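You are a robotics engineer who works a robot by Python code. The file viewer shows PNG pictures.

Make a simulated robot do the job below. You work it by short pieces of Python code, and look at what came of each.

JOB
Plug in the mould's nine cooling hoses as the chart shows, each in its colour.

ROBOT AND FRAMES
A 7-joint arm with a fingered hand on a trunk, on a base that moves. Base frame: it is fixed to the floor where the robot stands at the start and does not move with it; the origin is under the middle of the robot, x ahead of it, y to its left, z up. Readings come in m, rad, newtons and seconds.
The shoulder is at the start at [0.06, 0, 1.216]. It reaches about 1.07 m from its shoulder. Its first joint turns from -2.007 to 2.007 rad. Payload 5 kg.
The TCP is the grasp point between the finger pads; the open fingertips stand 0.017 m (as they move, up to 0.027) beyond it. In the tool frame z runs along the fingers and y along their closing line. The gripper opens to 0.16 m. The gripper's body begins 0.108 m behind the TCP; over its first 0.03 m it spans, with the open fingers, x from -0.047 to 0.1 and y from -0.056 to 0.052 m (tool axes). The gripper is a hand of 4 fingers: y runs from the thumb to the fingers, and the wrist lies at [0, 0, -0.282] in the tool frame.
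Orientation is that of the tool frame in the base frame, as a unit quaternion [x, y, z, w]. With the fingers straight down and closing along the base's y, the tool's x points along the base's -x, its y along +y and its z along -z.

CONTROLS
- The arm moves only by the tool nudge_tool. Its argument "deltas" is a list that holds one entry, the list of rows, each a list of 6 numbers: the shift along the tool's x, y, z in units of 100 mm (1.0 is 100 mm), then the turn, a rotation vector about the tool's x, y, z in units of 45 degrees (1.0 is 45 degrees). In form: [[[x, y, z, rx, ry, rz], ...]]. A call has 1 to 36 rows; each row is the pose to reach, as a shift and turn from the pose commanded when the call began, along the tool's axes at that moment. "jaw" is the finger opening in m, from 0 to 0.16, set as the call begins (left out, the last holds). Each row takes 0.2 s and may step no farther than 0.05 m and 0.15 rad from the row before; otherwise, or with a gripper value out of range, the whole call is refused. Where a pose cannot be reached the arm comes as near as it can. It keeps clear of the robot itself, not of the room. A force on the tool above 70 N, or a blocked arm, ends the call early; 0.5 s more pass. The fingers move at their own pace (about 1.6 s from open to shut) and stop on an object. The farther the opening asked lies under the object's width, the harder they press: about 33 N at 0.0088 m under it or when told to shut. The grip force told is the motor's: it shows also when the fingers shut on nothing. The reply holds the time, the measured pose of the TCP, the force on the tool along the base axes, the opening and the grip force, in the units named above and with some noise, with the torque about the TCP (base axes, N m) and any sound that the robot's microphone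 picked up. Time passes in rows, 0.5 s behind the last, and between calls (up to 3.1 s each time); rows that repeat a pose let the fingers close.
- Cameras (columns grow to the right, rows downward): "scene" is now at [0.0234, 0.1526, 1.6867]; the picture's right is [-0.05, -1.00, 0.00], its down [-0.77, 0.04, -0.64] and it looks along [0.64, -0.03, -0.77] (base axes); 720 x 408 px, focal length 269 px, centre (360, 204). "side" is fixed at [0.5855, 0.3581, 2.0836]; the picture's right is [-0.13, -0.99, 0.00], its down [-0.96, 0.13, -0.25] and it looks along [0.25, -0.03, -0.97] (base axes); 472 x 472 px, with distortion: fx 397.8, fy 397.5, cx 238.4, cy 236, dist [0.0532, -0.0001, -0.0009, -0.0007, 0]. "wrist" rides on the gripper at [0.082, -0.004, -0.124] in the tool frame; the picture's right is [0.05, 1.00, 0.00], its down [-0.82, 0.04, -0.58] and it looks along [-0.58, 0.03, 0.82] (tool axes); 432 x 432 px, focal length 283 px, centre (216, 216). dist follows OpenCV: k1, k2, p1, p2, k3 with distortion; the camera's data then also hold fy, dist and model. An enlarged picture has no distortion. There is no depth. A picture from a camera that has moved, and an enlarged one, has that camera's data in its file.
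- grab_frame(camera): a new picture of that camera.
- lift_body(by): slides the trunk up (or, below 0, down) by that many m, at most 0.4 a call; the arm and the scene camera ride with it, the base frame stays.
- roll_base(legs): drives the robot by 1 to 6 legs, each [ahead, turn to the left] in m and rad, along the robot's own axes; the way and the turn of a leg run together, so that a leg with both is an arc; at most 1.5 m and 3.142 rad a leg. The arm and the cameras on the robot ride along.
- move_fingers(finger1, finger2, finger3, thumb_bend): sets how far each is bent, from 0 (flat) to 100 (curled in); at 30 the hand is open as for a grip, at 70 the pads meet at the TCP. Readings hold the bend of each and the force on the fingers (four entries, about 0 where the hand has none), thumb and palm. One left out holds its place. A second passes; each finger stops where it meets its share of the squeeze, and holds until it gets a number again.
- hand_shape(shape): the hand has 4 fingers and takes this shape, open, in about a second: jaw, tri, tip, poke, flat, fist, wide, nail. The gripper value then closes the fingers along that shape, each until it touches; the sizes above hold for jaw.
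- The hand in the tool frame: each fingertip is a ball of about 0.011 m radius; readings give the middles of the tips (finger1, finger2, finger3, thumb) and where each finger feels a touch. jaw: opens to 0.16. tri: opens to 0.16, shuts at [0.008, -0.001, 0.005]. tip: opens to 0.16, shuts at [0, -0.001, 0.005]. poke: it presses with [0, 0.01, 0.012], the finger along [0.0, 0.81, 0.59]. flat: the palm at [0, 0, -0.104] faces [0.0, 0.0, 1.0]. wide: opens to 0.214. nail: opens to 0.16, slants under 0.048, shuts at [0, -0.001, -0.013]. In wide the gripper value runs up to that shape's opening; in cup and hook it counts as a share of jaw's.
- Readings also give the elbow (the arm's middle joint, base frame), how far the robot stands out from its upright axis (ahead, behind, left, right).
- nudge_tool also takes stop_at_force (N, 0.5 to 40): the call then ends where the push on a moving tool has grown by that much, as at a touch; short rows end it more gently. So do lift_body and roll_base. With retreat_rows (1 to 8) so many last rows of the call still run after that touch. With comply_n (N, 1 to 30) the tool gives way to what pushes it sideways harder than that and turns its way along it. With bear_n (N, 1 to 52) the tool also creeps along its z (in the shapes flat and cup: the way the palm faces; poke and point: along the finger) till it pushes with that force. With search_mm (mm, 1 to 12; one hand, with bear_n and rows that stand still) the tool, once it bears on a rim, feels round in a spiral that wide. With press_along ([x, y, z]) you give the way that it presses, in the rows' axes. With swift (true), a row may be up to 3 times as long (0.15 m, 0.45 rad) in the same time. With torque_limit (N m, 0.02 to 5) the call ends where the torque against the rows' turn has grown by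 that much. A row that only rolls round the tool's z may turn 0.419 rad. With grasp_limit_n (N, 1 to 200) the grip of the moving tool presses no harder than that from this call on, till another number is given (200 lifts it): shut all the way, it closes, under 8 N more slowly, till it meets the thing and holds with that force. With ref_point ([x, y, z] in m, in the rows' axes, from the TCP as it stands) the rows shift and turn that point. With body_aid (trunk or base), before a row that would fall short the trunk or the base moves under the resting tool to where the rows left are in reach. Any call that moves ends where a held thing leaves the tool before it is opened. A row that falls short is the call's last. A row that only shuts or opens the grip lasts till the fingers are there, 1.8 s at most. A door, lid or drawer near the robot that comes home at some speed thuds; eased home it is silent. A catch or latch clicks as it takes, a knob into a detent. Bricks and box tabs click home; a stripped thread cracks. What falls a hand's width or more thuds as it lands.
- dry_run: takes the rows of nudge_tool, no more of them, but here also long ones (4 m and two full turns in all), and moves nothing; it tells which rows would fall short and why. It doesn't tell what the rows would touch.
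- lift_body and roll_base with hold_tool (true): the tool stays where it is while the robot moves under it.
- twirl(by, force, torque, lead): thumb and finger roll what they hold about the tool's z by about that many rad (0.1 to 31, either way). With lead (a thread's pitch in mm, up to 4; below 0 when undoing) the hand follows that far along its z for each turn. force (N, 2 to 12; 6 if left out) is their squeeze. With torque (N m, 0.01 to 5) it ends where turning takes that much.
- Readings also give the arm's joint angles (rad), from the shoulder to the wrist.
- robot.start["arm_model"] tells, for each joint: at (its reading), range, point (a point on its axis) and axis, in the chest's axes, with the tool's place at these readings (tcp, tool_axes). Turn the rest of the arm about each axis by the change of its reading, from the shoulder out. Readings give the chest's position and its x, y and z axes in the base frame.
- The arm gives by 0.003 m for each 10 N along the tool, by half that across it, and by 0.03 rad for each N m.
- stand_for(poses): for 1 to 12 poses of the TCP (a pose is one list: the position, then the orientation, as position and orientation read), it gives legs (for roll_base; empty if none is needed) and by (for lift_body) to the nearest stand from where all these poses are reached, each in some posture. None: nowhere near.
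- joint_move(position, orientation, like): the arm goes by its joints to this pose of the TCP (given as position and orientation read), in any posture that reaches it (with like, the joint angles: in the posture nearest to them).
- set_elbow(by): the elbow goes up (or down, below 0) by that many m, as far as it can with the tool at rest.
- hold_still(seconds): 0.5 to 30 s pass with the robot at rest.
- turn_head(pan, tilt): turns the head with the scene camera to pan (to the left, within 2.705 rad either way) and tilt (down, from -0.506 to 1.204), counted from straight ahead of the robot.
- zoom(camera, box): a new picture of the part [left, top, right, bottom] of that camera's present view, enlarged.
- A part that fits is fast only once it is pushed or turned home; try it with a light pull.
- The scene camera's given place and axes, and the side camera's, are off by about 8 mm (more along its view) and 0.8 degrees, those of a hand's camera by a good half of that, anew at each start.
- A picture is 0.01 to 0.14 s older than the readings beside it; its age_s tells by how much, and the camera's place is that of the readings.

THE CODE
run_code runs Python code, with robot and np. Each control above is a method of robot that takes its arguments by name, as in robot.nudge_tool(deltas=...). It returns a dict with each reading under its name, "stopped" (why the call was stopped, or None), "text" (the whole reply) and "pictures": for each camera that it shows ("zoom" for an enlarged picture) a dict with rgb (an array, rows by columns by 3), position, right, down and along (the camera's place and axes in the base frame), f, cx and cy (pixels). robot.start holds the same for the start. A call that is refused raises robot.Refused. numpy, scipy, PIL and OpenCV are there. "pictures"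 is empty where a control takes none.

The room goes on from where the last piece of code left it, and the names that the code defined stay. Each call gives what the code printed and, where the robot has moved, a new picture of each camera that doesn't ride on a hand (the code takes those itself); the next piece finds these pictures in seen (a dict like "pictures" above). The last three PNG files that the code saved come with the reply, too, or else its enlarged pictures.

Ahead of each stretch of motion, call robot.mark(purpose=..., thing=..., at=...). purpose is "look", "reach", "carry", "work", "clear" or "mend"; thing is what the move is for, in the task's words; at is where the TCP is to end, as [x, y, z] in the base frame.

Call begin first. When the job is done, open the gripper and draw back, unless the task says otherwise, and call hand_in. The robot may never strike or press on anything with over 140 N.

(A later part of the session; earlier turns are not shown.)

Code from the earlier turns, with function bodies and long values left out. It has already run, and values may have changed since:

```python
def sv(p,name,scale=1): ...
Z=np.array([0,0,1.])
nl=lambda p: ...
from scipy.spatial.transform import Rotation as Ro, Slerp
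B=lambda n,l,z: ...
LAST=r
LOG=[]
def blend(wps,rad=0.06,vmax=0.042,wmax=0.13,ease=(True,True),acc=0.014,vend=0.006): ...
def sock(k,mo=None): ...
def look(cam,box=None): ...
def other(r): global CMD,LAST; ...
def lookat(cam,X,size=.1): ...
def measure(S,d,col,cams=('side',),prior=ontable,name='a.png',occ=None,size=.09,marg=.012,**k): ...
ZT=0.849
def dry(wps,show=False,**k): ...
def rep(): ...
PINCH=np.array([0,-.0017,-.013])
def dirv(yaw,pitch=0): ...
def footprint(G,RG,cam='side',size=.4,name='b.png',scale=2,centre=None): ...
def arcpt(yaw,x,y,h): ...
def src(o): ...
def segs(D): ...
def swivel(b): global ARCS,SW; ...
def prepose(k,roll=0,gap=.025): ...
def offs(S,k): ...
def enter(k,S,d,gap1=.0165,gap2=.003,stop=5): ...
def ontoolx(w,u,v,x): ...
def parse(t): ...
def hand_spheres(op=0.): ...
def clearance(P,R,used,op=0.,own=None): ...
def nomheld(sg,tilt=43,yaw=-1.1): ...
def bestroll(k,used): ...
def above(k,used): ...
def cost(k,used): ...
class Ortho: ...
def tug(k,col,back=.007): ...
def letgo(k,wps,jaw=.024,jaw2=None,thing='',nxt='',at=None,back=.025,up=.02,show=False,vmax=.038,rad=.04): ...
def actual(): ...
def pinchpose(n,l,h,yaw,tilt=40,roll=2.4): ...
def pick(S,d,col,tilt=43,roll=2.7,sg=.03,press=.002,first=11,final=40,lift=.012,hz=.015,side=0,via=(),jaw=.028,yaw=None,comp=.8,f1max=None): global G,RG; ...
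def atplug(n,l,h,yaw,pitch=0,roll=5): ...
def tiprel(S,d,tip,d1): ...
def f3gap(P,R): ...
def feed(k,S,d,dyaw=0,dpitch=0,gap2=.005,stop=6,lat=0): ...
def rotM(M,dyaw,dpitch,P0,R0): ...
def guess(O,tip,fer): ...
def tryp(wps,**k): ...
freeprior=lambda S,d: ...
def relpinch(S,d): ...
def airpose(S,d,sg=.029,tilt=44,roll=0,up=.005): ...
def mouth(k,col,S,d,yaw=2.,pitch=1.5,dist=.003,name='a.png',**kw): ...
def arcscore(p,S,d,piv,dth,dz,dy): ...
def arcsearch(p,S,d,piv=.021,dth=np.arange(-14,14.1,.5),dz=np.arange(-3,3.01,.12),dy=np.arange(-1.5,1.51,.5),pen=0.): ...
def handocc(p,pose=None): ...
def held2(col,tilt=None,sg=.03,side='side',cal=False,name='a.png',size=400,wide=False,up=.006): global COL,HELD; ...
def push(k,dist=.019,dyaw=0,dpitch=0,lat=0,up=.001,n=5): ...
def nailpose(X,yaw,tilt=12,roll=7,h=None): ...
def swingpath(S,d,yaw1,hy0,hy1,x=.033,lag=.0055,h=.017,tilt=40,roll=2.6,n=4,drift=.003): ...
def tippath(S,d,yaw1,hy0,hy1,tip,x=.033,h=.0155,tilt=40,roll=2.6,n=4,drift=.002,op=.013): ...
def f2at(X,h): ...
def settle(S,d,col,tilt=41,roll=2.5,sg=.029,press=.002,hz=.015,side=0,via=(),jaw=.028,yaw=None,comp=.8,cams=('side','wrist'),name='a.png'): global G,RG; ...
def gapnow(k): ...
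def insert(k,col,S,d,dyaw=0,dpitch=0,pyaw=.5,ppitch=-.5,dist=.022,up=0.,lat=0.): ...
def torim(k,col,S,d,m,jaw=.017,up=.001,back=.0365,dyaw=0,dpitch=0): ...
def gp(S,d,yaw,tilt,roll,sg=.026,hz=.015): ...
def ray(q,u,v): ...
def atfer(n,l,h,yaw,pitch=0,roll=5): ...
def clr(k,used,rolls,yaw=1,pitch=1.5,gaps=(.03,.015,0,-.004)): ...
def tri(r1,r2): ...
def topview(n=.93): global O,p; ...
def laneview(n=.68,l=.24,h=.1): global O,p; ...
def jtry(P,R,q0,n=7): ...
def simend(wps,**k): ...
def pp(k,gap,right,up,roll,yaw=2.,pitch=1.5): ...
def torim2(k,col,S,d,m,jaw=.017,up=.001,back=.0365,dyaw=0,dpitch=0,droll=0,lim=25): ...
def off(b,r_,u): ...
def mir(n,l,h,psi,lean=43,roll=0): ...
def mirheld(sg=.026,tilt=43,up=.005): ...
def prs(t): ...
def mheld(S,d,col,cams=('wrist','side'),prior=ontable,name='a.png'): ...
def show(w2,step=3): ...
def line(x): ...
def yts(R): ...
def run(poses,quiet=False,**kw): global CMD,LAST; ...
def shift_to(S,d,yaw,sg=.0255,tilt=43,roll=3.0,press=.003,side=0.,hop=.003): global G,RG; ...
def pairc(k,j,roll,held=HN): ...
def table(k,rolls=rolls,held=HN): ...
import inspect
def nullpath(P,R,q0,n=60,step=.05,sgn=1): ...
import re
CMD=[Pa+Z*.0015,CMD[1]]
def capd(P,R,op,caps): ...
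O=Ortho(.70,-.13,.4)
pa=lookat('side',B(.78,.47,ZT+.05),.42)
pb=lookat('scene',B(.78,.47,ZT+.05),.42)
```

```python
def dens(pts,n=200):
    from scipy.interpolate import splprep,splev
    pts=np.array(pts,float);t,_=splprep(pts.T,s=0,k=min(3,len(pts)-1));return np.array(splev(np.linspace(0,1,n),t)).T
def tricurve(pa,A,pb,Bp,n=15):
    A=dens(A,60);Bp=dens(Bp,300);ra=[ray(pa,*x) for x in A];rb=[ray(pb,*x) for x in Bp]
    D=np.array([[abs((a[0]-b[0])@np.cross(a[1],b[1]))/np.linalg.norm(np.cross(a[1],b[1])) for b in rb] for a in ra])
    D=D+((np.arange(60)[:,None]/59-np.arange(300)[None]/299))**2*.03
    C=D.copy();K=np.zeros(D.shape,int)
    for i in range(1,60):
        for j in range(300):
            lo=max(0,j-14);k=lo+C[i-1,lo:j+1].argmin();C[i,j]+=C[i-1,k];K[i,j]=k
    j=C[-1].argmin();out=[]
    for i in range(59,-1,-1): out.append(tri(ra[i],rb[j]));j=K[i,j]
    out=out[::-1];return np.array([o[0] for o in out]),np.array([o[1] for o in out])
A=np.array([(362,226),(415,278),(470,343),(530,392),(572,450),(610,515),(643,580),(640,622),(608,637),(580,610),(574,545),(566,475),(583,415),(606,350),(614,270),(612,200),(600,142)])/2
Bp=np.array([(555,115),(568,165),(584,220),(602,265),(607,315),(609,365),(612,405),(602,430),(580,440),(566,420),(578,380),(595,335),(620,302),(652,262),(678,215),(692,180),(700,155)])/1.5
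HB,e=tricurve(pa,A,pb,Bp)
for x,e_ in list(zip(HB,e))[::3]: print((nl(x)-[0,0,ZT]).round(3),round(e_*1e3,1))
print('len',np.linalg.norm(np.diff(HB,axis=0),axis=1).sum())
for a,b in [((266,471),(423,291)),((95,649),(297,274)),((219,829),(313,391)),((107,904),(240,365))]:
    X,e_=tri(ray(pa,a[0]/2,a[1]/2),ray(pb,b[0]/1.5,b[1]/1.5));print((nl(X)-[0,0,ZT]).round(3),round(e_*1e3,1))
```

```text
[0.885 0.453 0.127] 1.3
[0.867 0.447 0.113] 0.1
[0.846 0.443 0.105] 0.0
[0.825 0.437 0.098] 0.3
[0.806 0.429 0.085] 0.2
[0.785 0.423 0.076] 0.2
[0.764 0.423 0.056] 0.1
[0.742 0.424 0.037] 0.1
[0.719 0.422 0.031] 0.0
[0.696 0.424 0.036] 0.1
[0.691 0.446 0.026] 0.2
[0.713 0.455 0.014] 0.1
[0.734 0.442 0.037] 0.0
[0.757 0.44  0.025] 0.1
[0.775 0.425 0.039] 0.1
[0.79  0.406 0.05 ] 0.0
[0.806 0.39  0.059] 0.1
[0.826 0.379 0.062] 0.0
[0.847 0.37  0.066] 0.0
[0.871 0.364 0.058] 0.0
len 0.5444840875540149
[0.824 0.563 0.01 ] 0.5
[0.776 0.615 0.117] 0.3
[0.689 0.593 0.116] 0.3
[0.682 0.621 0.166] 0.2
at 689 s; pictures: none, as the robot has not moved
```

```python
robot.mark(purpose='carry',thing='blue hose C-1, first plug',at=sock('C').tolist())
r=run([tuple(CMD)]+[(CMD[0]+Z*a,CMD[1]) for a in (.003,.006,.009,.010)],jaw=0.0,grasp_limit_n=33);rep()
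if not r['stopped'] and r['finger forces'][1]>15:
    r=other(robot.move_fingers(finger1=0,finger3=0));rep()
    S,d,im=held2('b',wide=True)
sv(look('wrist'),'c.png',2)
```

```text
t 690.7 nl [ 0.7748 -0.0259  0.8732] err [ 1.5959 -0.9272 -0.7037] F [ 0.1 -0.7  0.8] T [0.1  0.05 0.  ] gap 0.0048 grip 24.8 q [ 0.11  1.39 -0.58  1.69 -0.77 -1.45 -0.59]  
 pinch z 0.8830 ff [1.1, 15.8, 0.0, 0.1, 15.9, 0.0] touch [[0.0374, 0.0927, 0.0125], [0.0004, 0.0057, -0.0032], None, [0.0019, -0.0112, -0.0029]] tips [[30.1, 94.0, 4.7], [0.1, 13.0, -10.0], [-30.1, 90.7, 6.0], [-0.6, -19.3, -12.9]]
 pinch z 0.8826 ff [0.1, 21.4, 0.0, 0.0, 21.4, 0.1] touch [None, [-0.0002, 0.0064, -0.002], None, [0.0, -0.0113, -0.0019]] tips [[29.4, 121.7, -11.8], [0.1, 13.0, -10.0], [-29.5, 126.0, -16.4], [-0.6, -19.3, -12.9]]
plug [ 0.7895 -0.0181  0.8757] (35.4, 3.9) (38.9, 0.5, -0.4, 0.5, 'alt', 27.7) (41.1, 0.0, 0.0, -0.4) | back 24.0 up 7.6, y -0.9, tilt 39.1 yaw 0.1
at 692 s; pictures: scene, side, a.png, c.png
```

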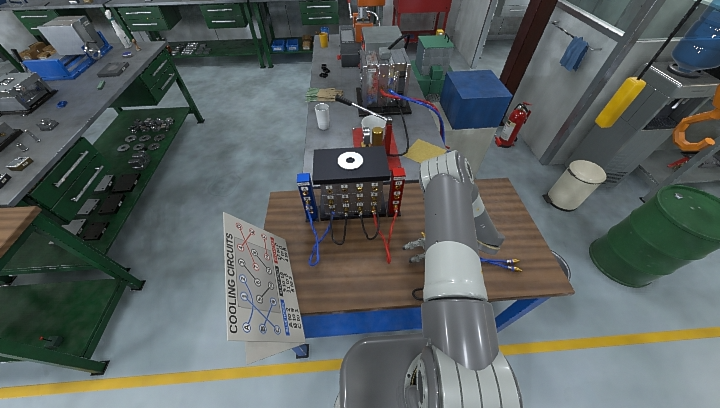

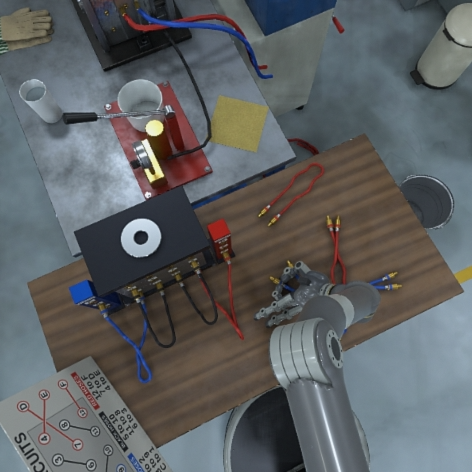

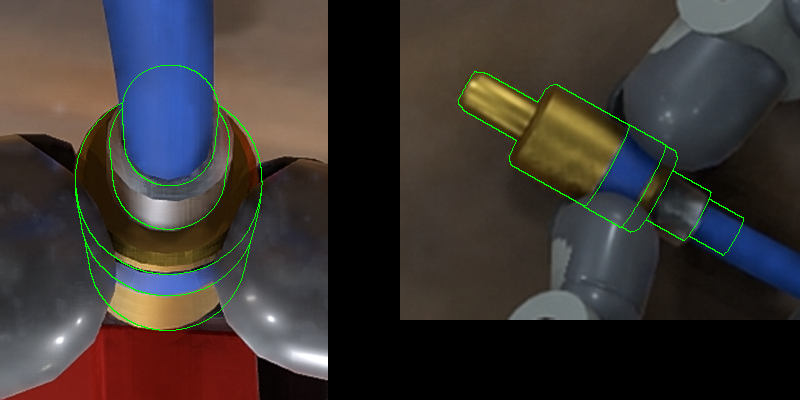

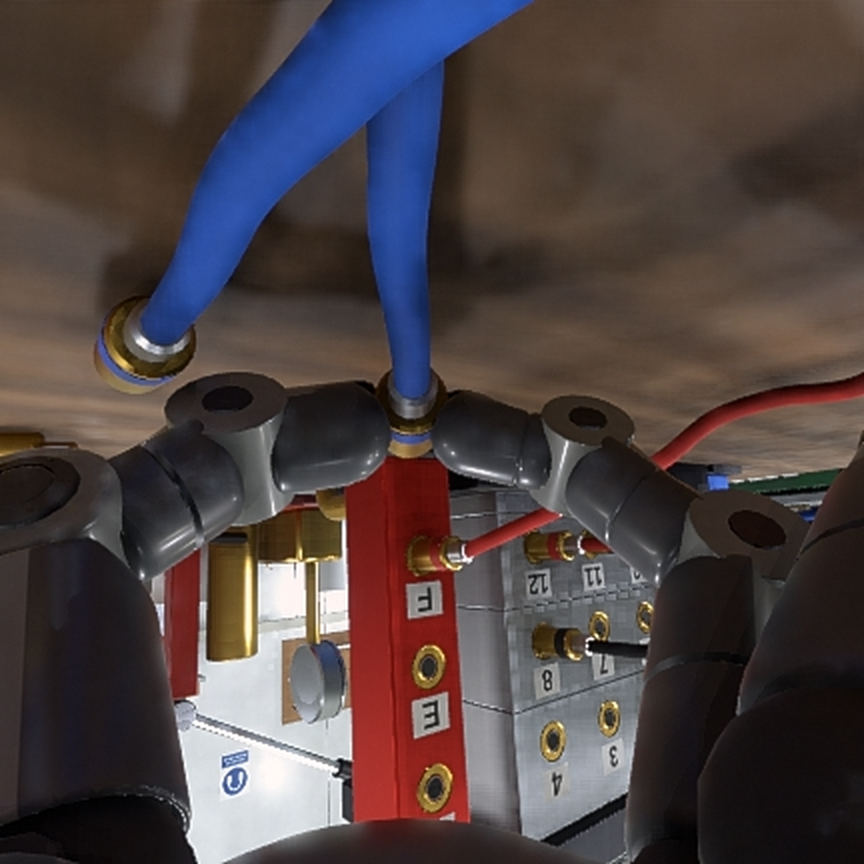

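```python
w=[atfer(.755,-.03,.07,35,10,3),atfer(.72,-.01,.17,38,22,3),atfer(.68,.02,.30,42,30,3)]
show(w)
r=run(dry(w,rad=.04,vmax=.03));rep()
sv(lookat('scene',B(.66,-.08,ZT+.1),.55),'a.png');sv(lookat('side',B(.66,-.08,ZT+.1),.55),'b.png',1.6);sv(look('wrist'),'c.png',1.5)
```

```text
[ 0.773 -0.023  0.886] [ 0.12  1.37 -0.58  1.72 -0.75 -1.48 -0.62  0.  ]
[ 0.75  -0.006  0.98 ] [ 0.2   1.19 -0.54  1.94 -0.7  -1.68 -0.72  0.  ]
[0.714 0.017 1.091] [ 0.26  0.97 -0.54  2.13 -0.77 -1.87 -0.71  0.  ]
[0.693 0.033 1.158] [ 0.27  0.82 -0.57  2.22 -0.84 -1.94 -0.67  0.  ]
[0.693 0.033 1.158] [ 0.27  0.82 -0.57  2.22 -0.84 -1.94 -0.67  0.  ]
10 every row is in reach
t 694.5 nl [0.6947 0.034  1.1574] err [ 2.0868  1.3052 -0.5498] F [ 0.3  0.7 -1.3] T [ 0.05 -0.01  0.01] gap 0.1338 grip 20.3 q [ 0.26  0.82 -0.56  2.23 -0.83 -1.93 -0.66]  
 pinch z 1.1626 ff [0.1, 20.8, 0.1, 0.1, 20.9, 0.0] touch [None, [0.0015, 0.0062, -0.0013], None, [0.0019, -0.0117, -0.0008]] tips [[30.4, 126.6, -16.5], [0.1, 13.0, -10.0], [-29.5, 126.0, -16.4], [-0.6, -19.3, -12.9]]
at 696 s; pictures: scene, side, a.png, b.png, c.png
```

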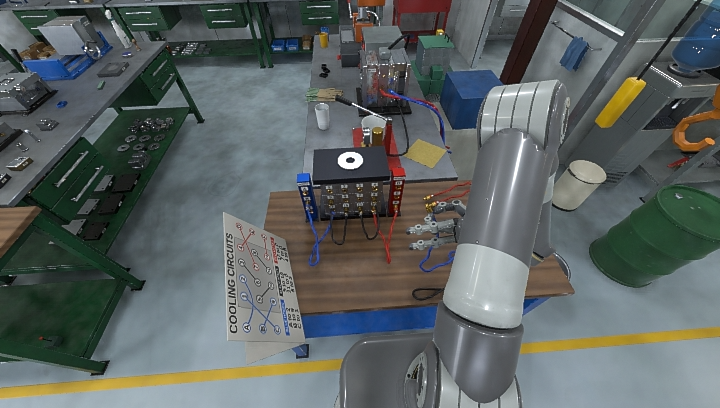

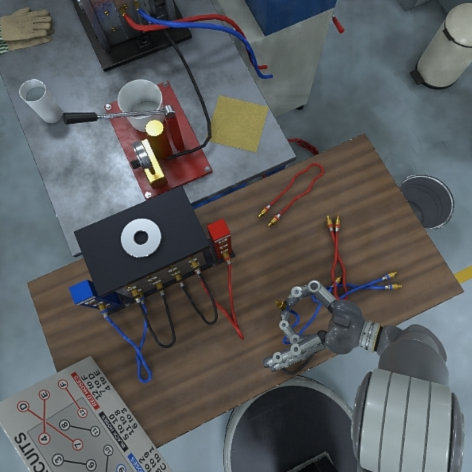

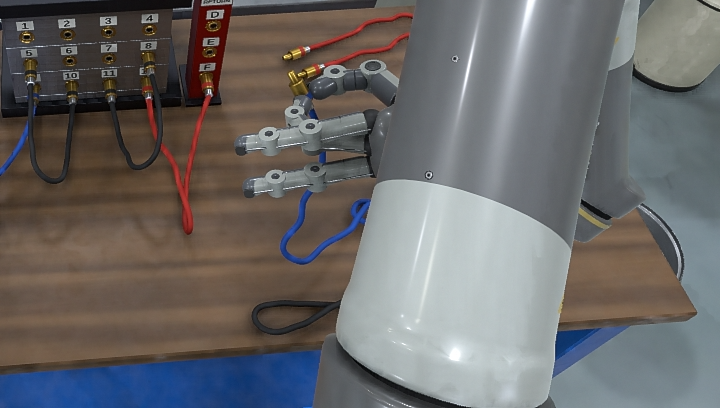

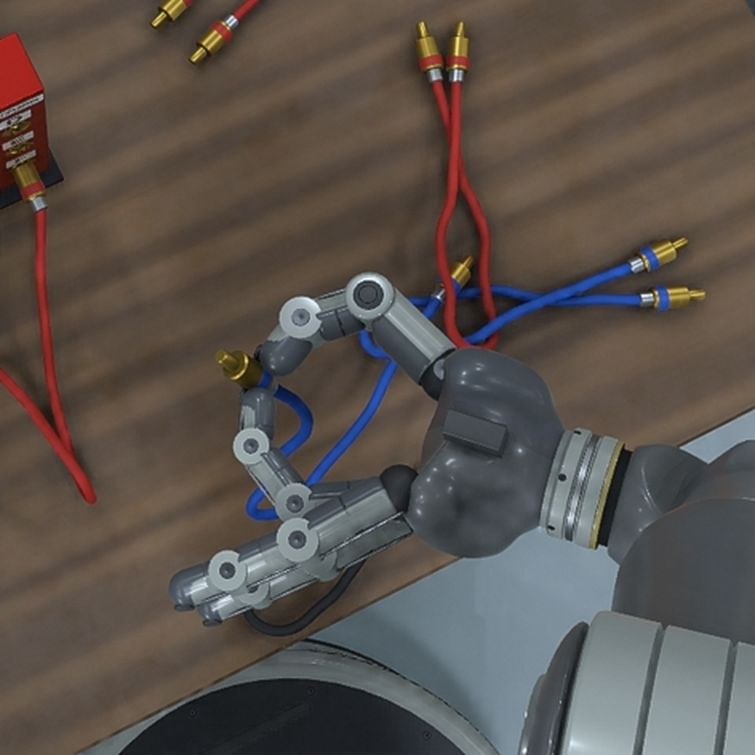

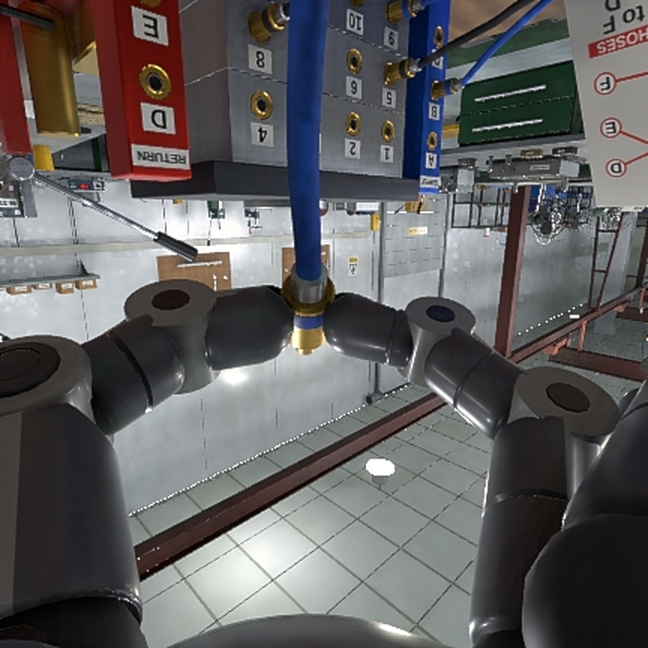

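```python
G,RG=pinchpose(.598,.245,.0185,96,43,3)
w=[pinchpose(.635,.10,.22,70,62,3),pinchpose(.603,.20,.075,92,48,3),pinchpose(.598,.24,.03,96,43,3),(G,RG)]
show(w)
```

```text
[0.689 0.038 1.151] [ 0.26  0.84 -0.57  2.21 -0.86 -1.95 -0.68  0.  ]
[0.656 0.084 1.096] [ 0.17  0.98 -0.59  2.11 -1.   -1.98 -0.75  0.  ]
[0.624 0.144 1.014] [-0.03  1.15 -0.62  2.03 -1.08 -1.9  -0.9   0.  ]
[0.601 0.21  0.917] [-0.28  1.32 -0.61  1.95 -1.08 -1.72 -1.03  0.  ]
[0.594 0.253 0.858] [-0.41  1.41 -0.57  1.89 -1.03 -1.58 -1.07  0.  ]
[0.594 0.253 0.858] [-0.41  1.41 -0.57  1.89 -1.03 -1.58 -1.07  0.  ]
13 every row is in reach
at 696 s; pictures: scene, side
```

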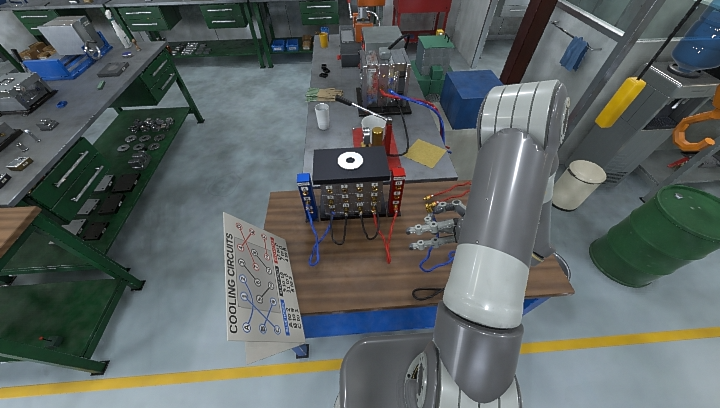

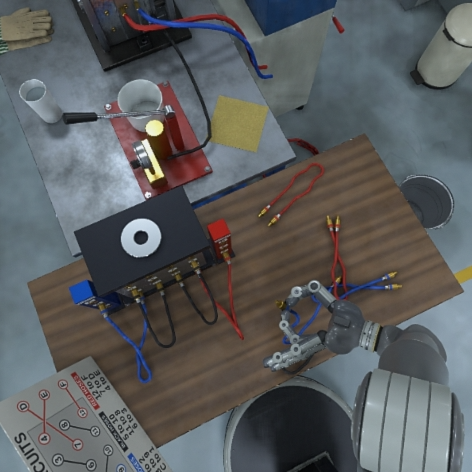

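```python
G,RG=pinchpose(.598,.245,.0195,96,43,3);w[-1]=(G,RG)
robot.mark(purpose='carry',thing='blue hose C-1, first plug (to the front lane for a deeper grip)',at=G.tolist())
r=run(dry(w,rad=[.06,.04,.006],vmax=.036));rep()
sv(lookat('scene',B(.64,.05,ZT),.6),'a.png');O=Ortho(.64,.05,.6);O.show('b.png');sv(look('wrist'),'c.png',1.5)
```

```text
t 698.5 nl [0.5998 0.2541 0.8604] err [5.6123 0.6661 1.1794] F [-0.2 -0.6  3.9] T [-0.05  0.02 -0.01] gap 0.1337 grip 22.3 q [-0.4   1.4  -0.56  1.88 -1.04 -1.58 -1.05]  
 pinch z 0.8701 ff [0.0, 22.4, 0.1, 0.1, 22.1, 0.0] touch [None, [0.0032, 0.0059, -0.0006], None, [0.0024, -0.0105, -0.0017]] tips [[30.4, 126.6, -16.5], [0.1, 13.0, -10.0], [-29.5, 126.0, -16.4], [-0.6, -19.3, -12.9]]
at 699 s; pictures: scene, side, a.png, b.png, c.png
```

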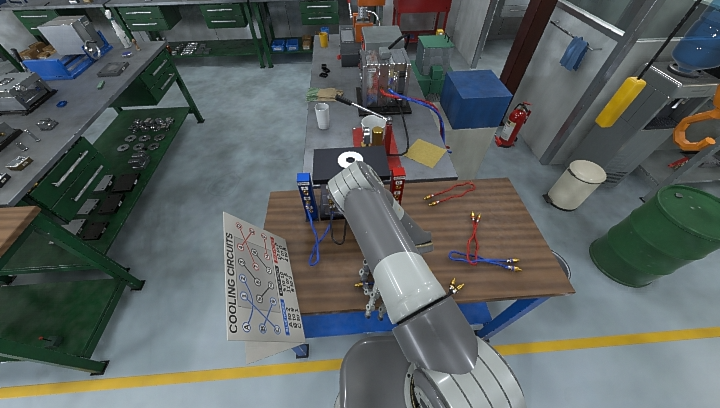

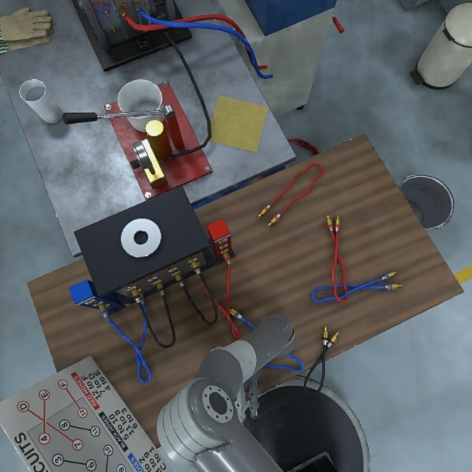

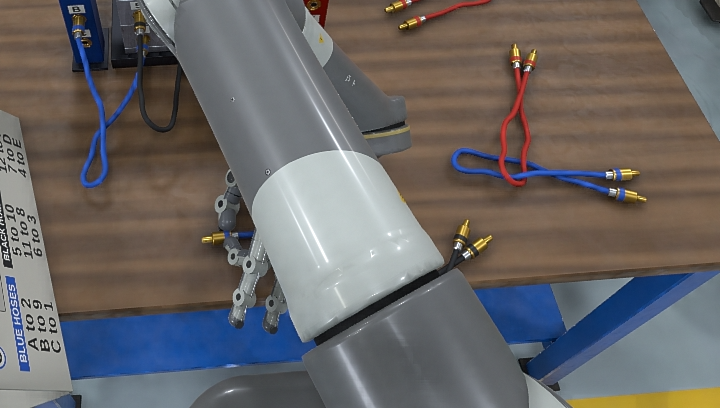

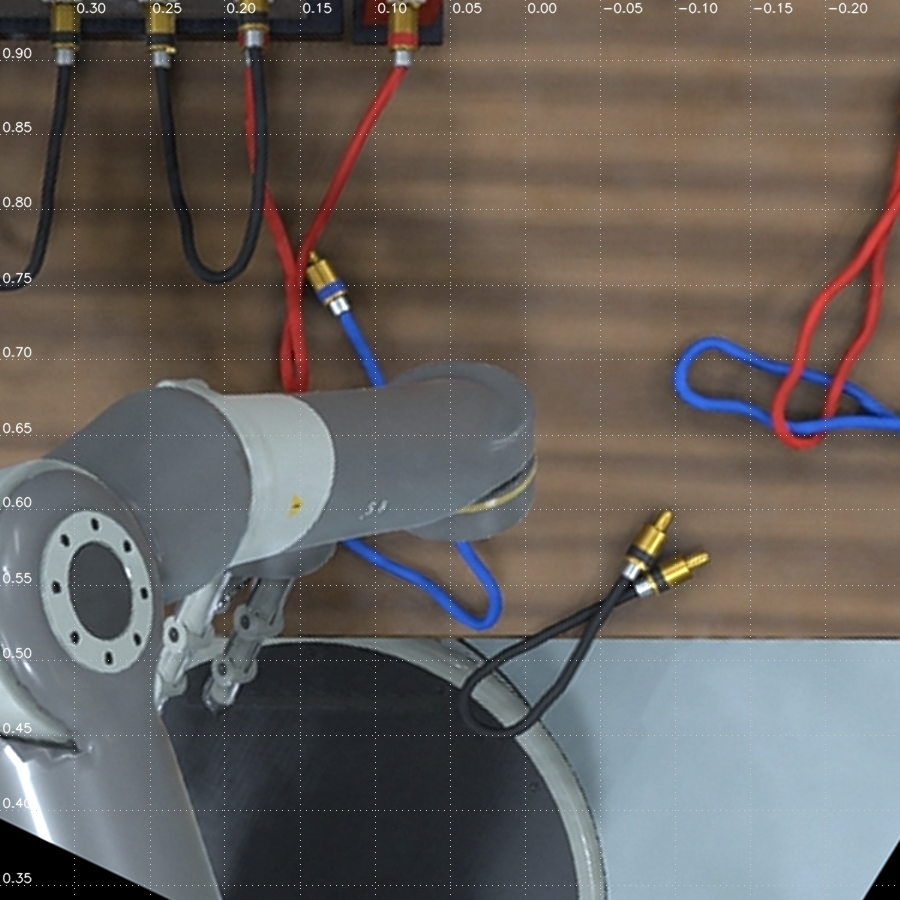

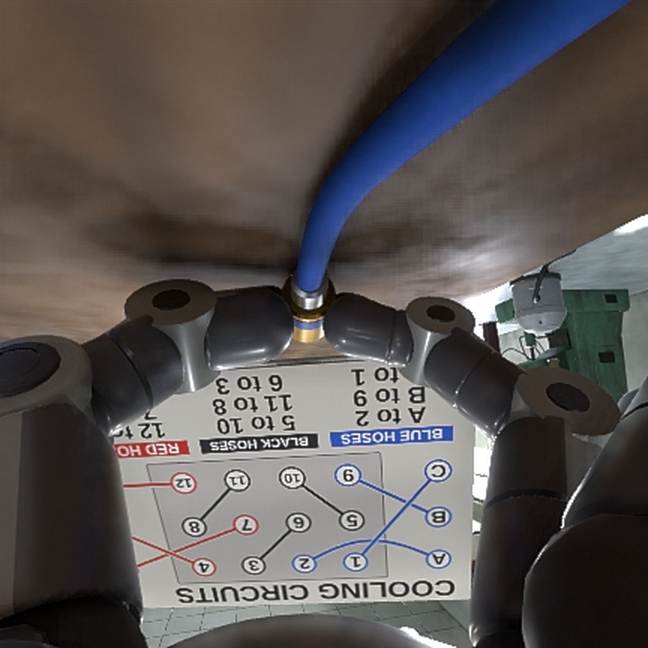

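```python
robot.mark(purpose='reach',thing='blue hose C-1, first plug (deeper grip)',at=G.tolist())
r=run([tuple(CMD)]*3,jaw=.028,grasp_limit_n=11);rep()
P,R=actual();S=P+R@PINCH+dirv(90,0)*.024;S[2]=ZT+.0095;d=dirv(88,0)
S,d,im=measure(S,d,'b',cams=('scene','wrist'),occ=handocc);relpinch(S,d)
sv(look('wrist'),'c.png',1.5)
```

```text
t 700.2 nl [0.5984 0.254  0.8588] err [ 4.2214  0.5923 -0.4206] F [-0.1  0.4  0. ] T [-0.02 -0.   -0.01] gap 0.0292 grip 0.0 q [-0.4   1.4  -0.56  1.88 -1.04 -1.58 -1.05]  
 pinch z 0.8692 ff [0.1, 0.0, 0.1, 0.1, 0.1, 0.0] touch None tips [[30.7, 124.9, -15.2], [-0.4, 24.5, -11.2], [-30.1, 125.0, -15.5], [0.0, -27.4, -13.6]]
plug [0.6078 0.2691 0.8593] (75.8, -0.6) 382
pinch back 24.6 left -0.4 up 9.3 | tilt 38.3 yaw -21.9
at 700 s; pictures: scene, side, a.png, c.png
```

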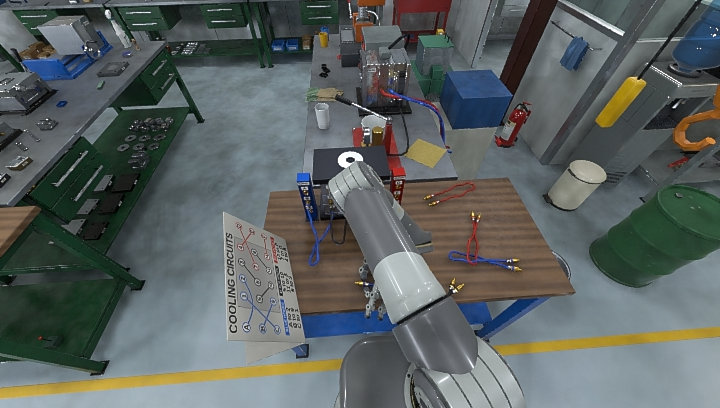

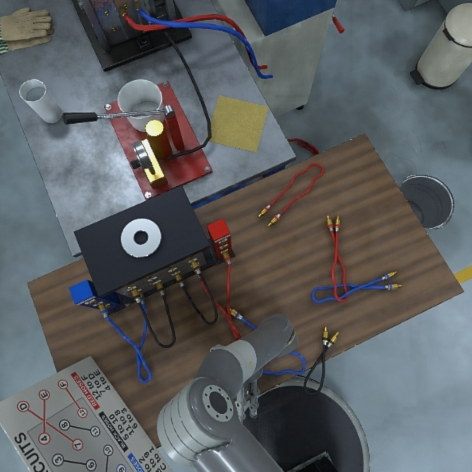

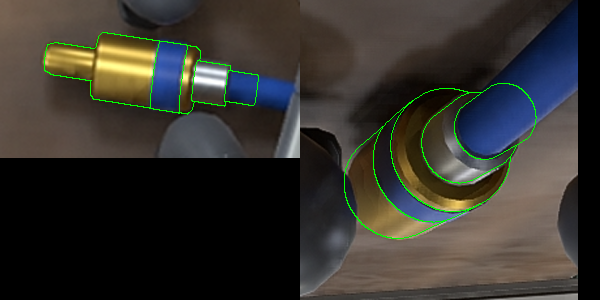

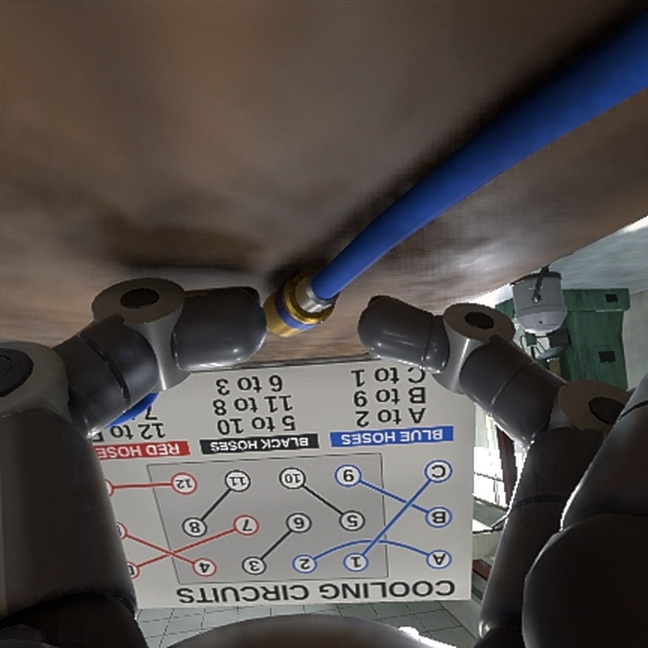

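```python
r=shift_to(S,d,73.,sg=.026,press=.0035)
S,d,im=measure(S,d,'b',cams=('scene','wrist'),occ=handocc);relpinch(S,d)
sv(look('wrist'),'c.png',1.5)
```

```text
Traceback (most recent call last):
  File "code360", line 1, in <module>
    r=shift_to(S,d,73.,sg=.026,press=.0035)
  File "code326", line 9, in shift_to
    r=run([(CMD[0]*.7+G*.3+Z*hop,Rc),(CMD[0]*.2+G*.8+Z*hop,RG),(G+Z*hop*.6,RG),(G-Z*press*.5,RG),(G-Z*press,RG)]);rep();return r
  File "code318", line 6, in run
    r=robot.nudge_tool(deltas=[rows_of(part,*CMD)],**kw);LAST=r;LOG.append(r['text'])
Refused: row 2 steps farther than a row can; nothing moved
at 700 s; pictures: scene, side
```

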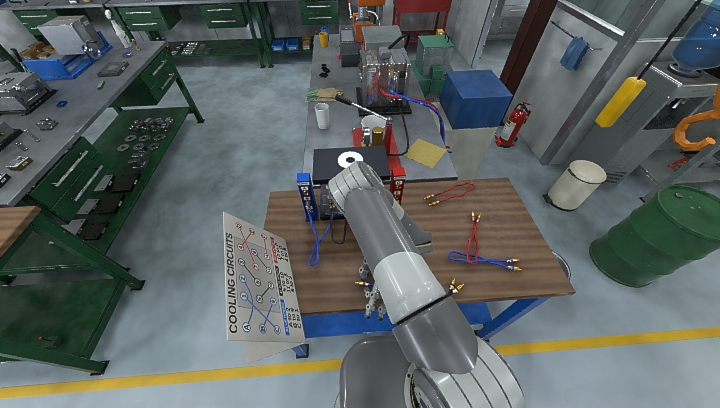

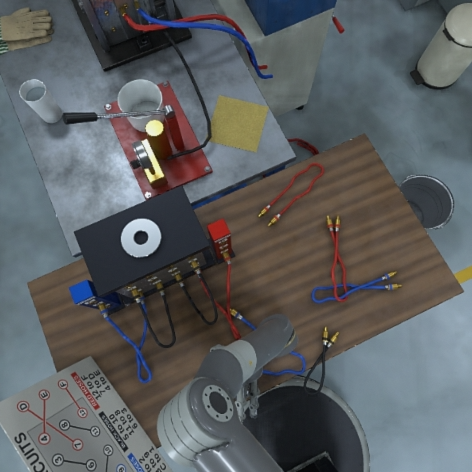

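```python
def shift_to(S,d,yaw,sg=.0255,tilt=43,roll=3.0,press=.003,side=0.,hop=.003):
    global G,RG
    Pa,Ra=actual();Gt,Rt=gp(S,d,yaw,tilt,roll,sg=sg,hz=.0162);Gt=Gt+np.cross(Z,d)*side
    dP=(Gt+Rt@PINCH)-(Pa+Ra@PINCH);dP[2]=0
    Rc=CMD[1];RG=Rt;p0=CMD[0]+Rc@PINCH
    pin=p0+dP;pin[2]=ZT+.0162
    G=pin-RG@PINCH
    rv=Ro.from_matrix(RG@Rc.T).as_rotvec();n=max(2,int(np.ceil(np.linalg.norm(rv)/.11)),int(np.ceil(np.linalg.norm(pin-p0)/.012)));ps=[]
    for a in np.arange(1,n+1)/n:
        R=Ro.from_rotvec(rv*a).as_matrix()@Rc;p=p0+(pin-p0)*a;p[2]=max(p[2],pin[2]+hop);ps.append((p-R@PINCH,R))
    r=run(ps+[(G+Z*hop*.4,RG),(G-Z*press*.5,RG),(G-Z*press,RG)]);rep();return r
r=shift_to(S,d,73.,sg=.026,press=.0035)
S,d,im=measure(S,d,'b',cams=('scene','wrist'),occ=handocc);relpinch(S,d)
sv(look('wrist'),'c.png',1.5)
```

```text
t 701.8 nl [0.6002 0.2545 0.8558] err [3.7231 1.6742 3.3794] F [1.9 0.6 7.7] T [-0.08 -0.17  0.05] gap 0.0295 grip 0.1 q [-0.32  1.38 -0.45  2.06 -0.75 -1.51 -1.1 ]  
 pinch z 0.8650 ff [0.1, 0.1, 0.1, 0.1, 7.0, 0.1] touch [None, None, None, [0.0076, -0.0279, -0.0029]] tips [[30.7, 124.9, -15.2], [-0.4, 24.5, -11.2], [-30.3, 125.2, -15.1], [0.1, -27.0, -14.4]]
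plug [0.6078 0.2691 0.8589] (74.9, -1.0) 330
pinch back 25.2 left 1.4 up 5.7 | tilt 44.5 yaw 0.2
at 702 s; pictures: scene, side, a.png, c.png
```

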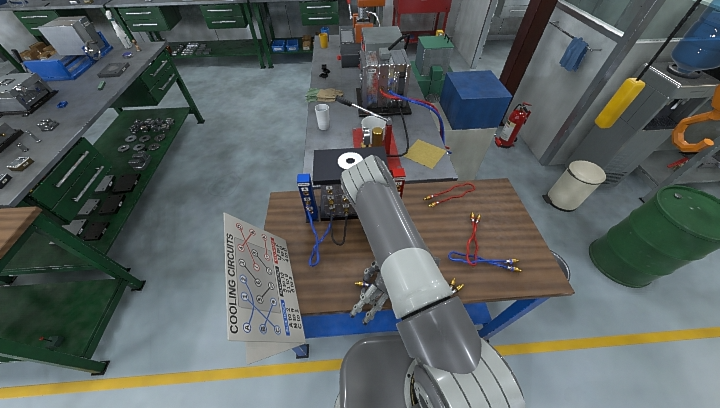

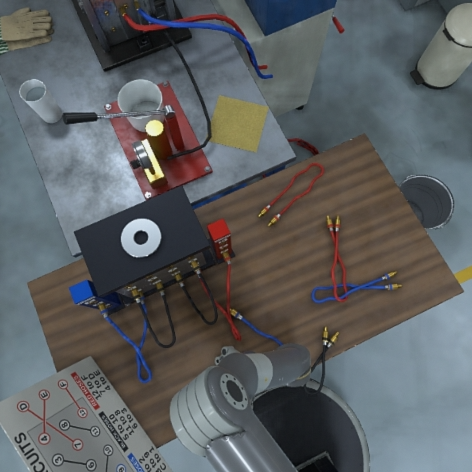

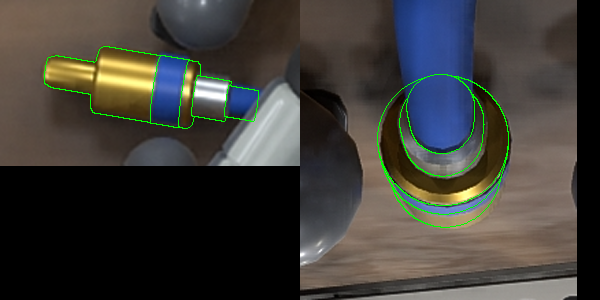

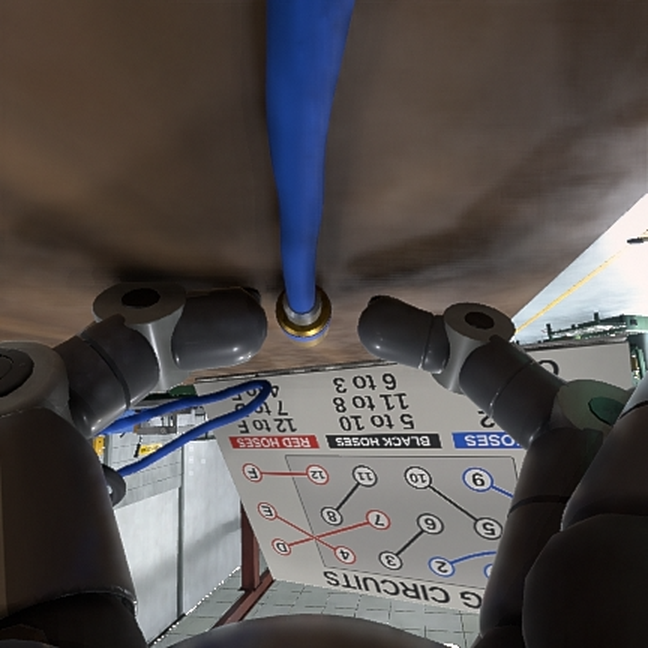

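```python
r=run([(CMD[0]-Z*.0013,CMD[1])],quiet=True);G,RG=CMD[0].copy(),CMD[1].copy()
r=run([tuple(CMD)],jaw=0.0,grasp_limit_n=11);rep()
if .007<r['finger_gap']<.017:
    r=run(blend([tuple(CMD),(G+Z*.013,RG)],vmax=.008));rep()
    S,d,im=held2('b',tilt=44,sg=.025,side='scene')
```

```text
t 703.6 nl [0.6003 0.2541 0.8551] err [3.8206 1.3271 3.9794] F [1.9 0.  6.2] T [-0.07 -0.1   0.03] gap 0.0127 grip 11.5 q [-0.32  1.38 -0.45  2.06 -0.75 -1.51 -1.1 ]  
 pinch z 0.8625 ff [0.1, 5.2, 0.1, 0.0, 11.7, 0.0] touch [None, [0.0012, 0.0056, -0.0108], None, [0.0052, -0.0174, -0.0082]] tips [[29.7, 120.6, -11.2], [-0.3, 13.7, -11.3], [-30.1, 120.9, -11.5], [0.0, -20.8, -14.2]]
t 704.5 nl [0.6005 0.2533 0.8654] err [3.9847 0.5377 1.2794] F [-0.2 -0.5 -0.8] T [0.03 0.   0.  ] gap 0.0104 grip 4.5 q [-0.33  1.35 -0.46  2.08 -0.76 -1.51 -1.09]  
 pinch z 0.8743 ff [0.1, 4.9, 0.0, 0.0, 4.9, 0.1] touch [None, [0.0004, 0.006, -0.0099], None, [0.0012, -0.01, -0.0121]] tips [[30.2, 100.1, 2.4], [-0.1, 15.2, -10.4], [-30.2, 99.8, 0.9], [-0.3, -19.0, -13.8]]
plug [0.6075 0.2695 0.8692] (75.2, -0.0) (37.2, 1.0, 1.3, -1.0, 'alt', 29.3) (38.4, -0.2, 0.2, -0.0) | back 24.5 up 4.5, y -1.4, tilt 43.4 yaw 0.6
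at 705 s; pictures: scene, side, a.png
```

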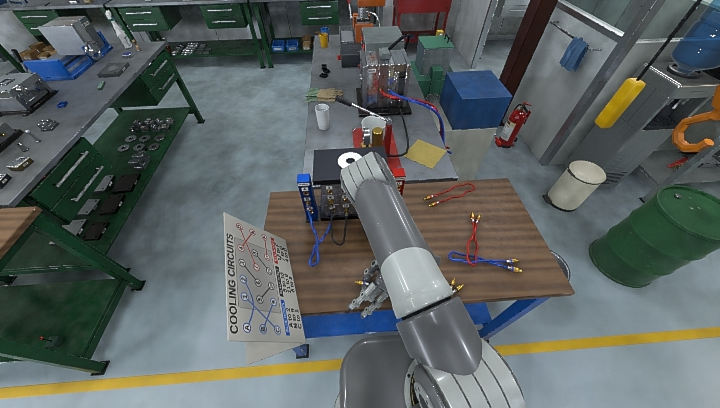

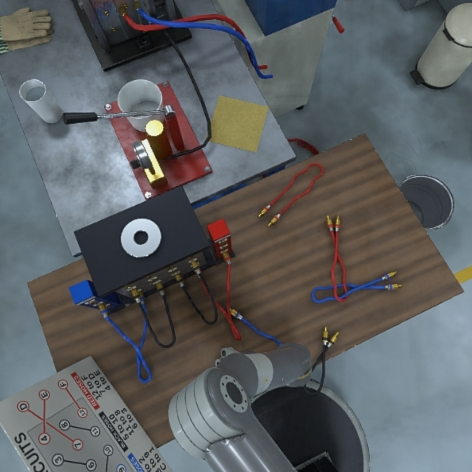

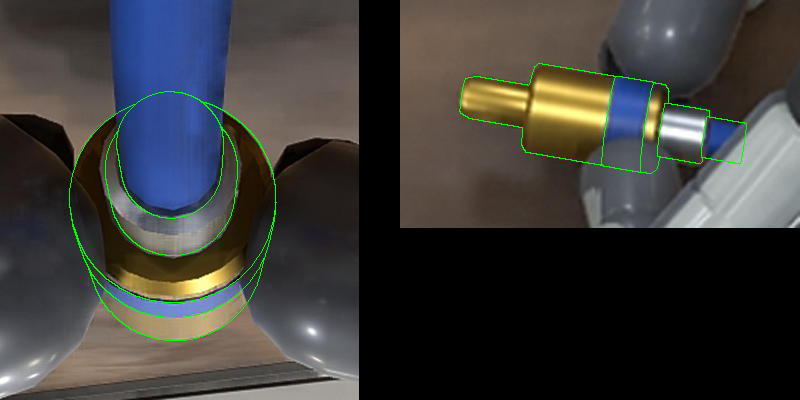

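```python
robot.mark(purpose='carry',thing='blue hose C-1, first plug',at=sock('C').tolist())
r=run([tuple(CMD)]*5,jaw=0.0,grasp_limit_n=33);rep()
if not r['stopped'] and r['finger forces'][1]<23: r=run([tuple(CMD)]*2);rep()
if not r['stopped'] and r['finger forces'][1]>15:
    r=other(robot.move_fingers(finger1=0,finger3=0));rep()
    S,d,im=held2('b',side='scene')
```

```text
t 705.7 nl [0.6005 0.2534 0.8654] err [4.0156 0.6328 1.2794] F [-0.4  0.5  0.2] T [-0.01 -0.02  0.  ] gap 0.0085 grip 15.1 q [-0.33  1.35 -0.46  2.08 -0.77 -1.51 -1.09]  
 pinch z 0.8742 ff [0.0, 12.7, 0.0, 0.0, 12.7, 0.1] touch [None, [-0.0004, 0.006, -0.0066], None, [0.0011, -0.0112, -0.0094]] tips [[29.2, 94.8, 4.0], [-0.1, 15.2, -10.4], [-29.7, 94.8, 3.1], [-0.3, -19.0, -13.8]]
t 706.2 nl [0.6005 0.2533 0.8653] err [3.9847 0.5377 1.1794] F [-0.1 -0.1 -0.1] T [ 0.01  0.03 -0.03] gap 0.0085 grip 14.7 q [-0.33  1.35 -0.46  2.08 -0.77 -1.51 -1.09]  
 pinch z 0.8742 ff [0.1, 12.7, 0.1, 0.0, 12.7, 0.0] touch [None, [0.0006, 0.0056, -0.0071], None, [0.0013, -0.011, -0.0092]] tips [[29.2, 94.8, 4.0], [-0.1, 15.2, -10.4], [-29.7, 94.8, 3.1], [-0.3, -19.0, -13.8]]
at 706 s; pictures: scene, side
```

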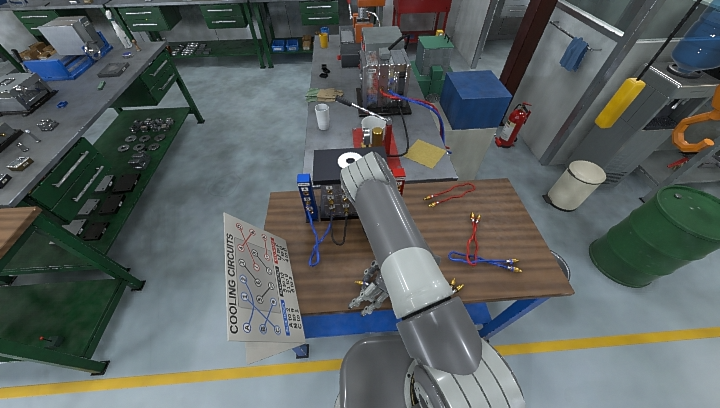

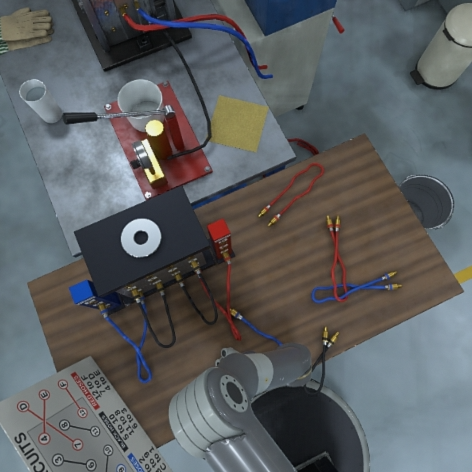

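```python
r=other(robot.move_fingers(finger1=0,finger3=0));rep();print(r['bend'],r['grasp_force'])
S,d,im=held2('b',side='scene')
for i,t in enumerate(LOG):
    if 'snap' in t:
        for tt in LOG[i-2:i+1]: print(re.search(r'time: (.*?)\n',tt)[1],re.search(r'finger forces: (.*?)\n',tt)[1],re.search(r'\nforce: (.*?)\n',tt)[1],re.search(r'bend: (.*?)\n',tt)[1])
        print()
```

```text
pinch z 0.8742 ff [0.1, 12.9, 0.0, 0.0, 12.9, 0.0] touch [None, [-0.0003, 0.0059, -0.0068], None, [0.0006, -0.0107, -0.009]] tips [[30.4, 125.8, -16.3], [-0.1, 15.2, -10.4], [-29.6, 124.7, -14.8], [-0.3, -19.0, -13.8]]
[1.0, 73.0, 2.0, 57.0] 13.0
plug [0.6076 0.2696 0.869 ] (74.9, 0.2) (37.3, 0.5, -0.3, 0.0, 'alt', 28.6) (37.9, -0.2, 0.2, -0.0) | back 24.5 up 4.7, y -1.4, tilt 43.1 yaw 0.3
211.4 [0.0, 21.5, 1.2, 0.0, 24.1, 0.1] [-19.2, -8.0, 1.4] [18.0, 74.0, 26.0, 59.0]
212.3 [0.0, 20.8, 0.2, 0.1, 21.2, 0.0] [-19.6, -6.1, 1.0] [15.0, 74.0, 5.0, 58.0]
213.4 [0.1, 22.2, 0.0, 0.0, 18.6, 0.0] [-13.1, -2.9, -0.7] [15.0, 74.0, 1.0, 58.0]

234.3 [0.1, 27.3, 0.1, 0.1, 27.3, 0.1] [3.1, 0.1, -1.1] [2.0, 73.0, 0.0, 58.0]
235.6 [0.1, 29.1, 0.0, 0.0, 31.0, 0.1] [-11.7, -5.3, -1.0] [2.0, 73.0, 0.0, 58.0]
236.4 [0.1, 30.0, 0.0, 0.0, 33.1, 0.0] [-14.3, -8.3, 1.0] [2.0, 73.0, 0.0, 58.0]

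264.1 [0.0, 26.9, 0.0, 0.0, 29.9, 0.0] [0.3, 0.3, -1.0] [1.0, 73.0, 0.0, 58.0]
265.4 [0.0, 25.8, 0.0, 0.1, 32.0, 0.0] [-3.5, -6.1, -3.2] [1.0, 73.0, 0.0, 58.0]
266.5 [0.0, 30.7, 0.0, 0.0, 35.8, 0.1] [-16.6, -8.2, -0.3] [1.0, 74.0, 0.0, 58.0]

286.1 [0.0, 20.8, 0.0, 0.0, 24.9, 0.1] [2.4, -1.9, -0.3] [0.0, 74.0, 2.0, 59.0]
287.6 [0.1, 18.4, 2.3, 0.0, 22.7, 0.0] [-12.5, -9.1, -1.1] [0.0, 73.0, 2.0, 58.0]
288.6 [0.1, 15.2, 6.6, 0.0, 20.7, 0.0] [-12.9, -11.5, -1.2] [0.0, 72.0, 0.0, 59.0]

380.4 [0.0, 18.9, 0.0, 0.1, 23.7, 0.0] [0.4, -4.5, 0.6] [20.0, 74.0, 17.0, 58.0]
381.3 [0.1, 18.7, 0.1, 0.0, 24.1, 0.0] [-0.4, -3.8, 1.2] [12.0, 74.0, 15.0, 58.0]
382.8 [0.0, 36.6, 3.7, 0.0, 24.4, 0.0] [-26.2, -10.7, 0.6] [12.0, 75.0, 15.0, 58.0]

400.2 [0.0, 27.1, 0.0, 0.0, 27.2, 0.0] [-0.1, -0.1, -1.0] [9.0, 73.0, 0.0, 58.0]
401.7 [0.0, 27.5, 0.1, 0.1, 29.2, 0.1] [-4.7, -3.2, -1.1] [9.0, 73.0, 0.0, 58.0]
403.4 [0.1, 25.5, 3.2, 0.0, 27.5, 0.1] [-16.6, -8.7, 1.5] [9.0, 72.0, 0.0, 88.0]

546.5 [0.0, 13.5, 3.2, 0.0, 14.1, 0.0] [-0.9, 1.7, 2.1] [13.0, 72.0, 14.0, 59.0]
547.4 [0.1, 16.2, 0.0, 0.0, 16.8, 0.0] [-1.3, 1.9, 0.8] [28.0, 72.0, 3.0, 59.0]
548.8 [0.0, 30.2, 0.1, 0.0, 22.2, 0.0] [-24.4, -3.3, 0.6] [28.0, 72.0, 3.0, 59.0]

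662.5 [0.1, 28.4, 0.1, 0.1, 28.7, 0.0] [0.4, -0.8, -0.5] [0.0, 73.0, 0.0, 58.0]
663.8 [0.0, 29.5, 0.0, 0.0, 28.9, 0.0] [-5.1, -0.9, 0.3] [0.0, 73.0, 0.0, 58.0]
665.3 [0.0, 33.9, 1.9, 0.0, 29.7, 0.1] [-19.1, -3.7, 0.9] [0.0, 73.0, 0.0, 58.0]
at 707 s; pictures: scene, side, a.png
```

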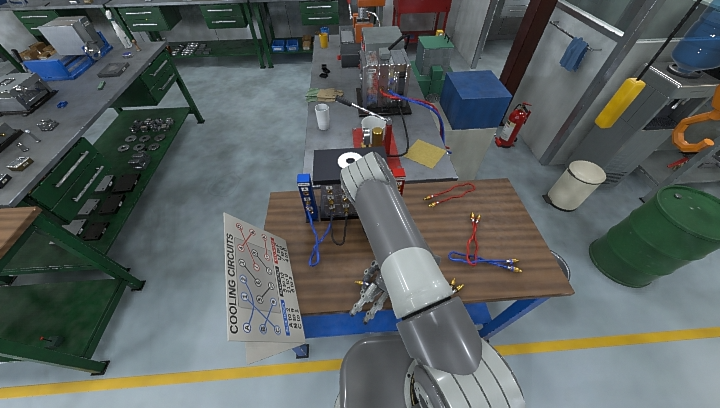

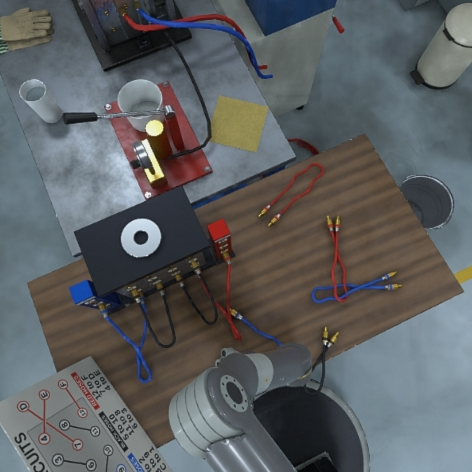

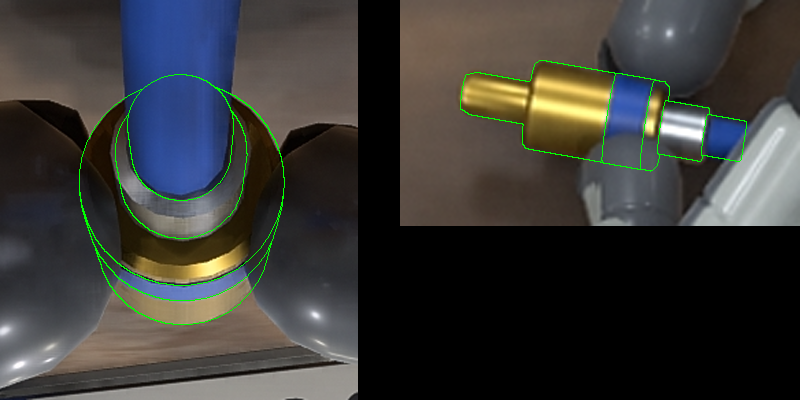

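```python
r=run([(CMD[0]+Z*a,CMD[1]) for a in (.002,.006,.011,.016,.02)],jaw=0.0,grasp_limit_n=40);rep();print(r['bend'],r['grasp_force'])
```

```text
t 708.6 nl [0.6004 0.2536 0.8853] err [3.9514 0.7588 1.1794] F [ 0.6  0.5 -0.6] T [ 0.03  0.01 -0.01] gap 0.0088 grip 14.9 q [-0.35  1.3  -0.49  2.13 -0.78 -1.53 -1.06]  
 pinch z 0.8938 ff [0.0, 13.5, 0.0, 0.0, 13.4, 0.0] touch [None, [0.0001, 0.006, -0.0066], None, [-0.0001, -0.0102, -0.0093]] tips [[30.2, 99.7, 3.0], [-0.1, 15.2, -10.4], [-29.9, 98.8, 3.2], [-0.3, -19.0, -13.8]]
[22.0, 73.0, 23.0, 57.0] 14.9
at 709 s; pictures: scene, side
```

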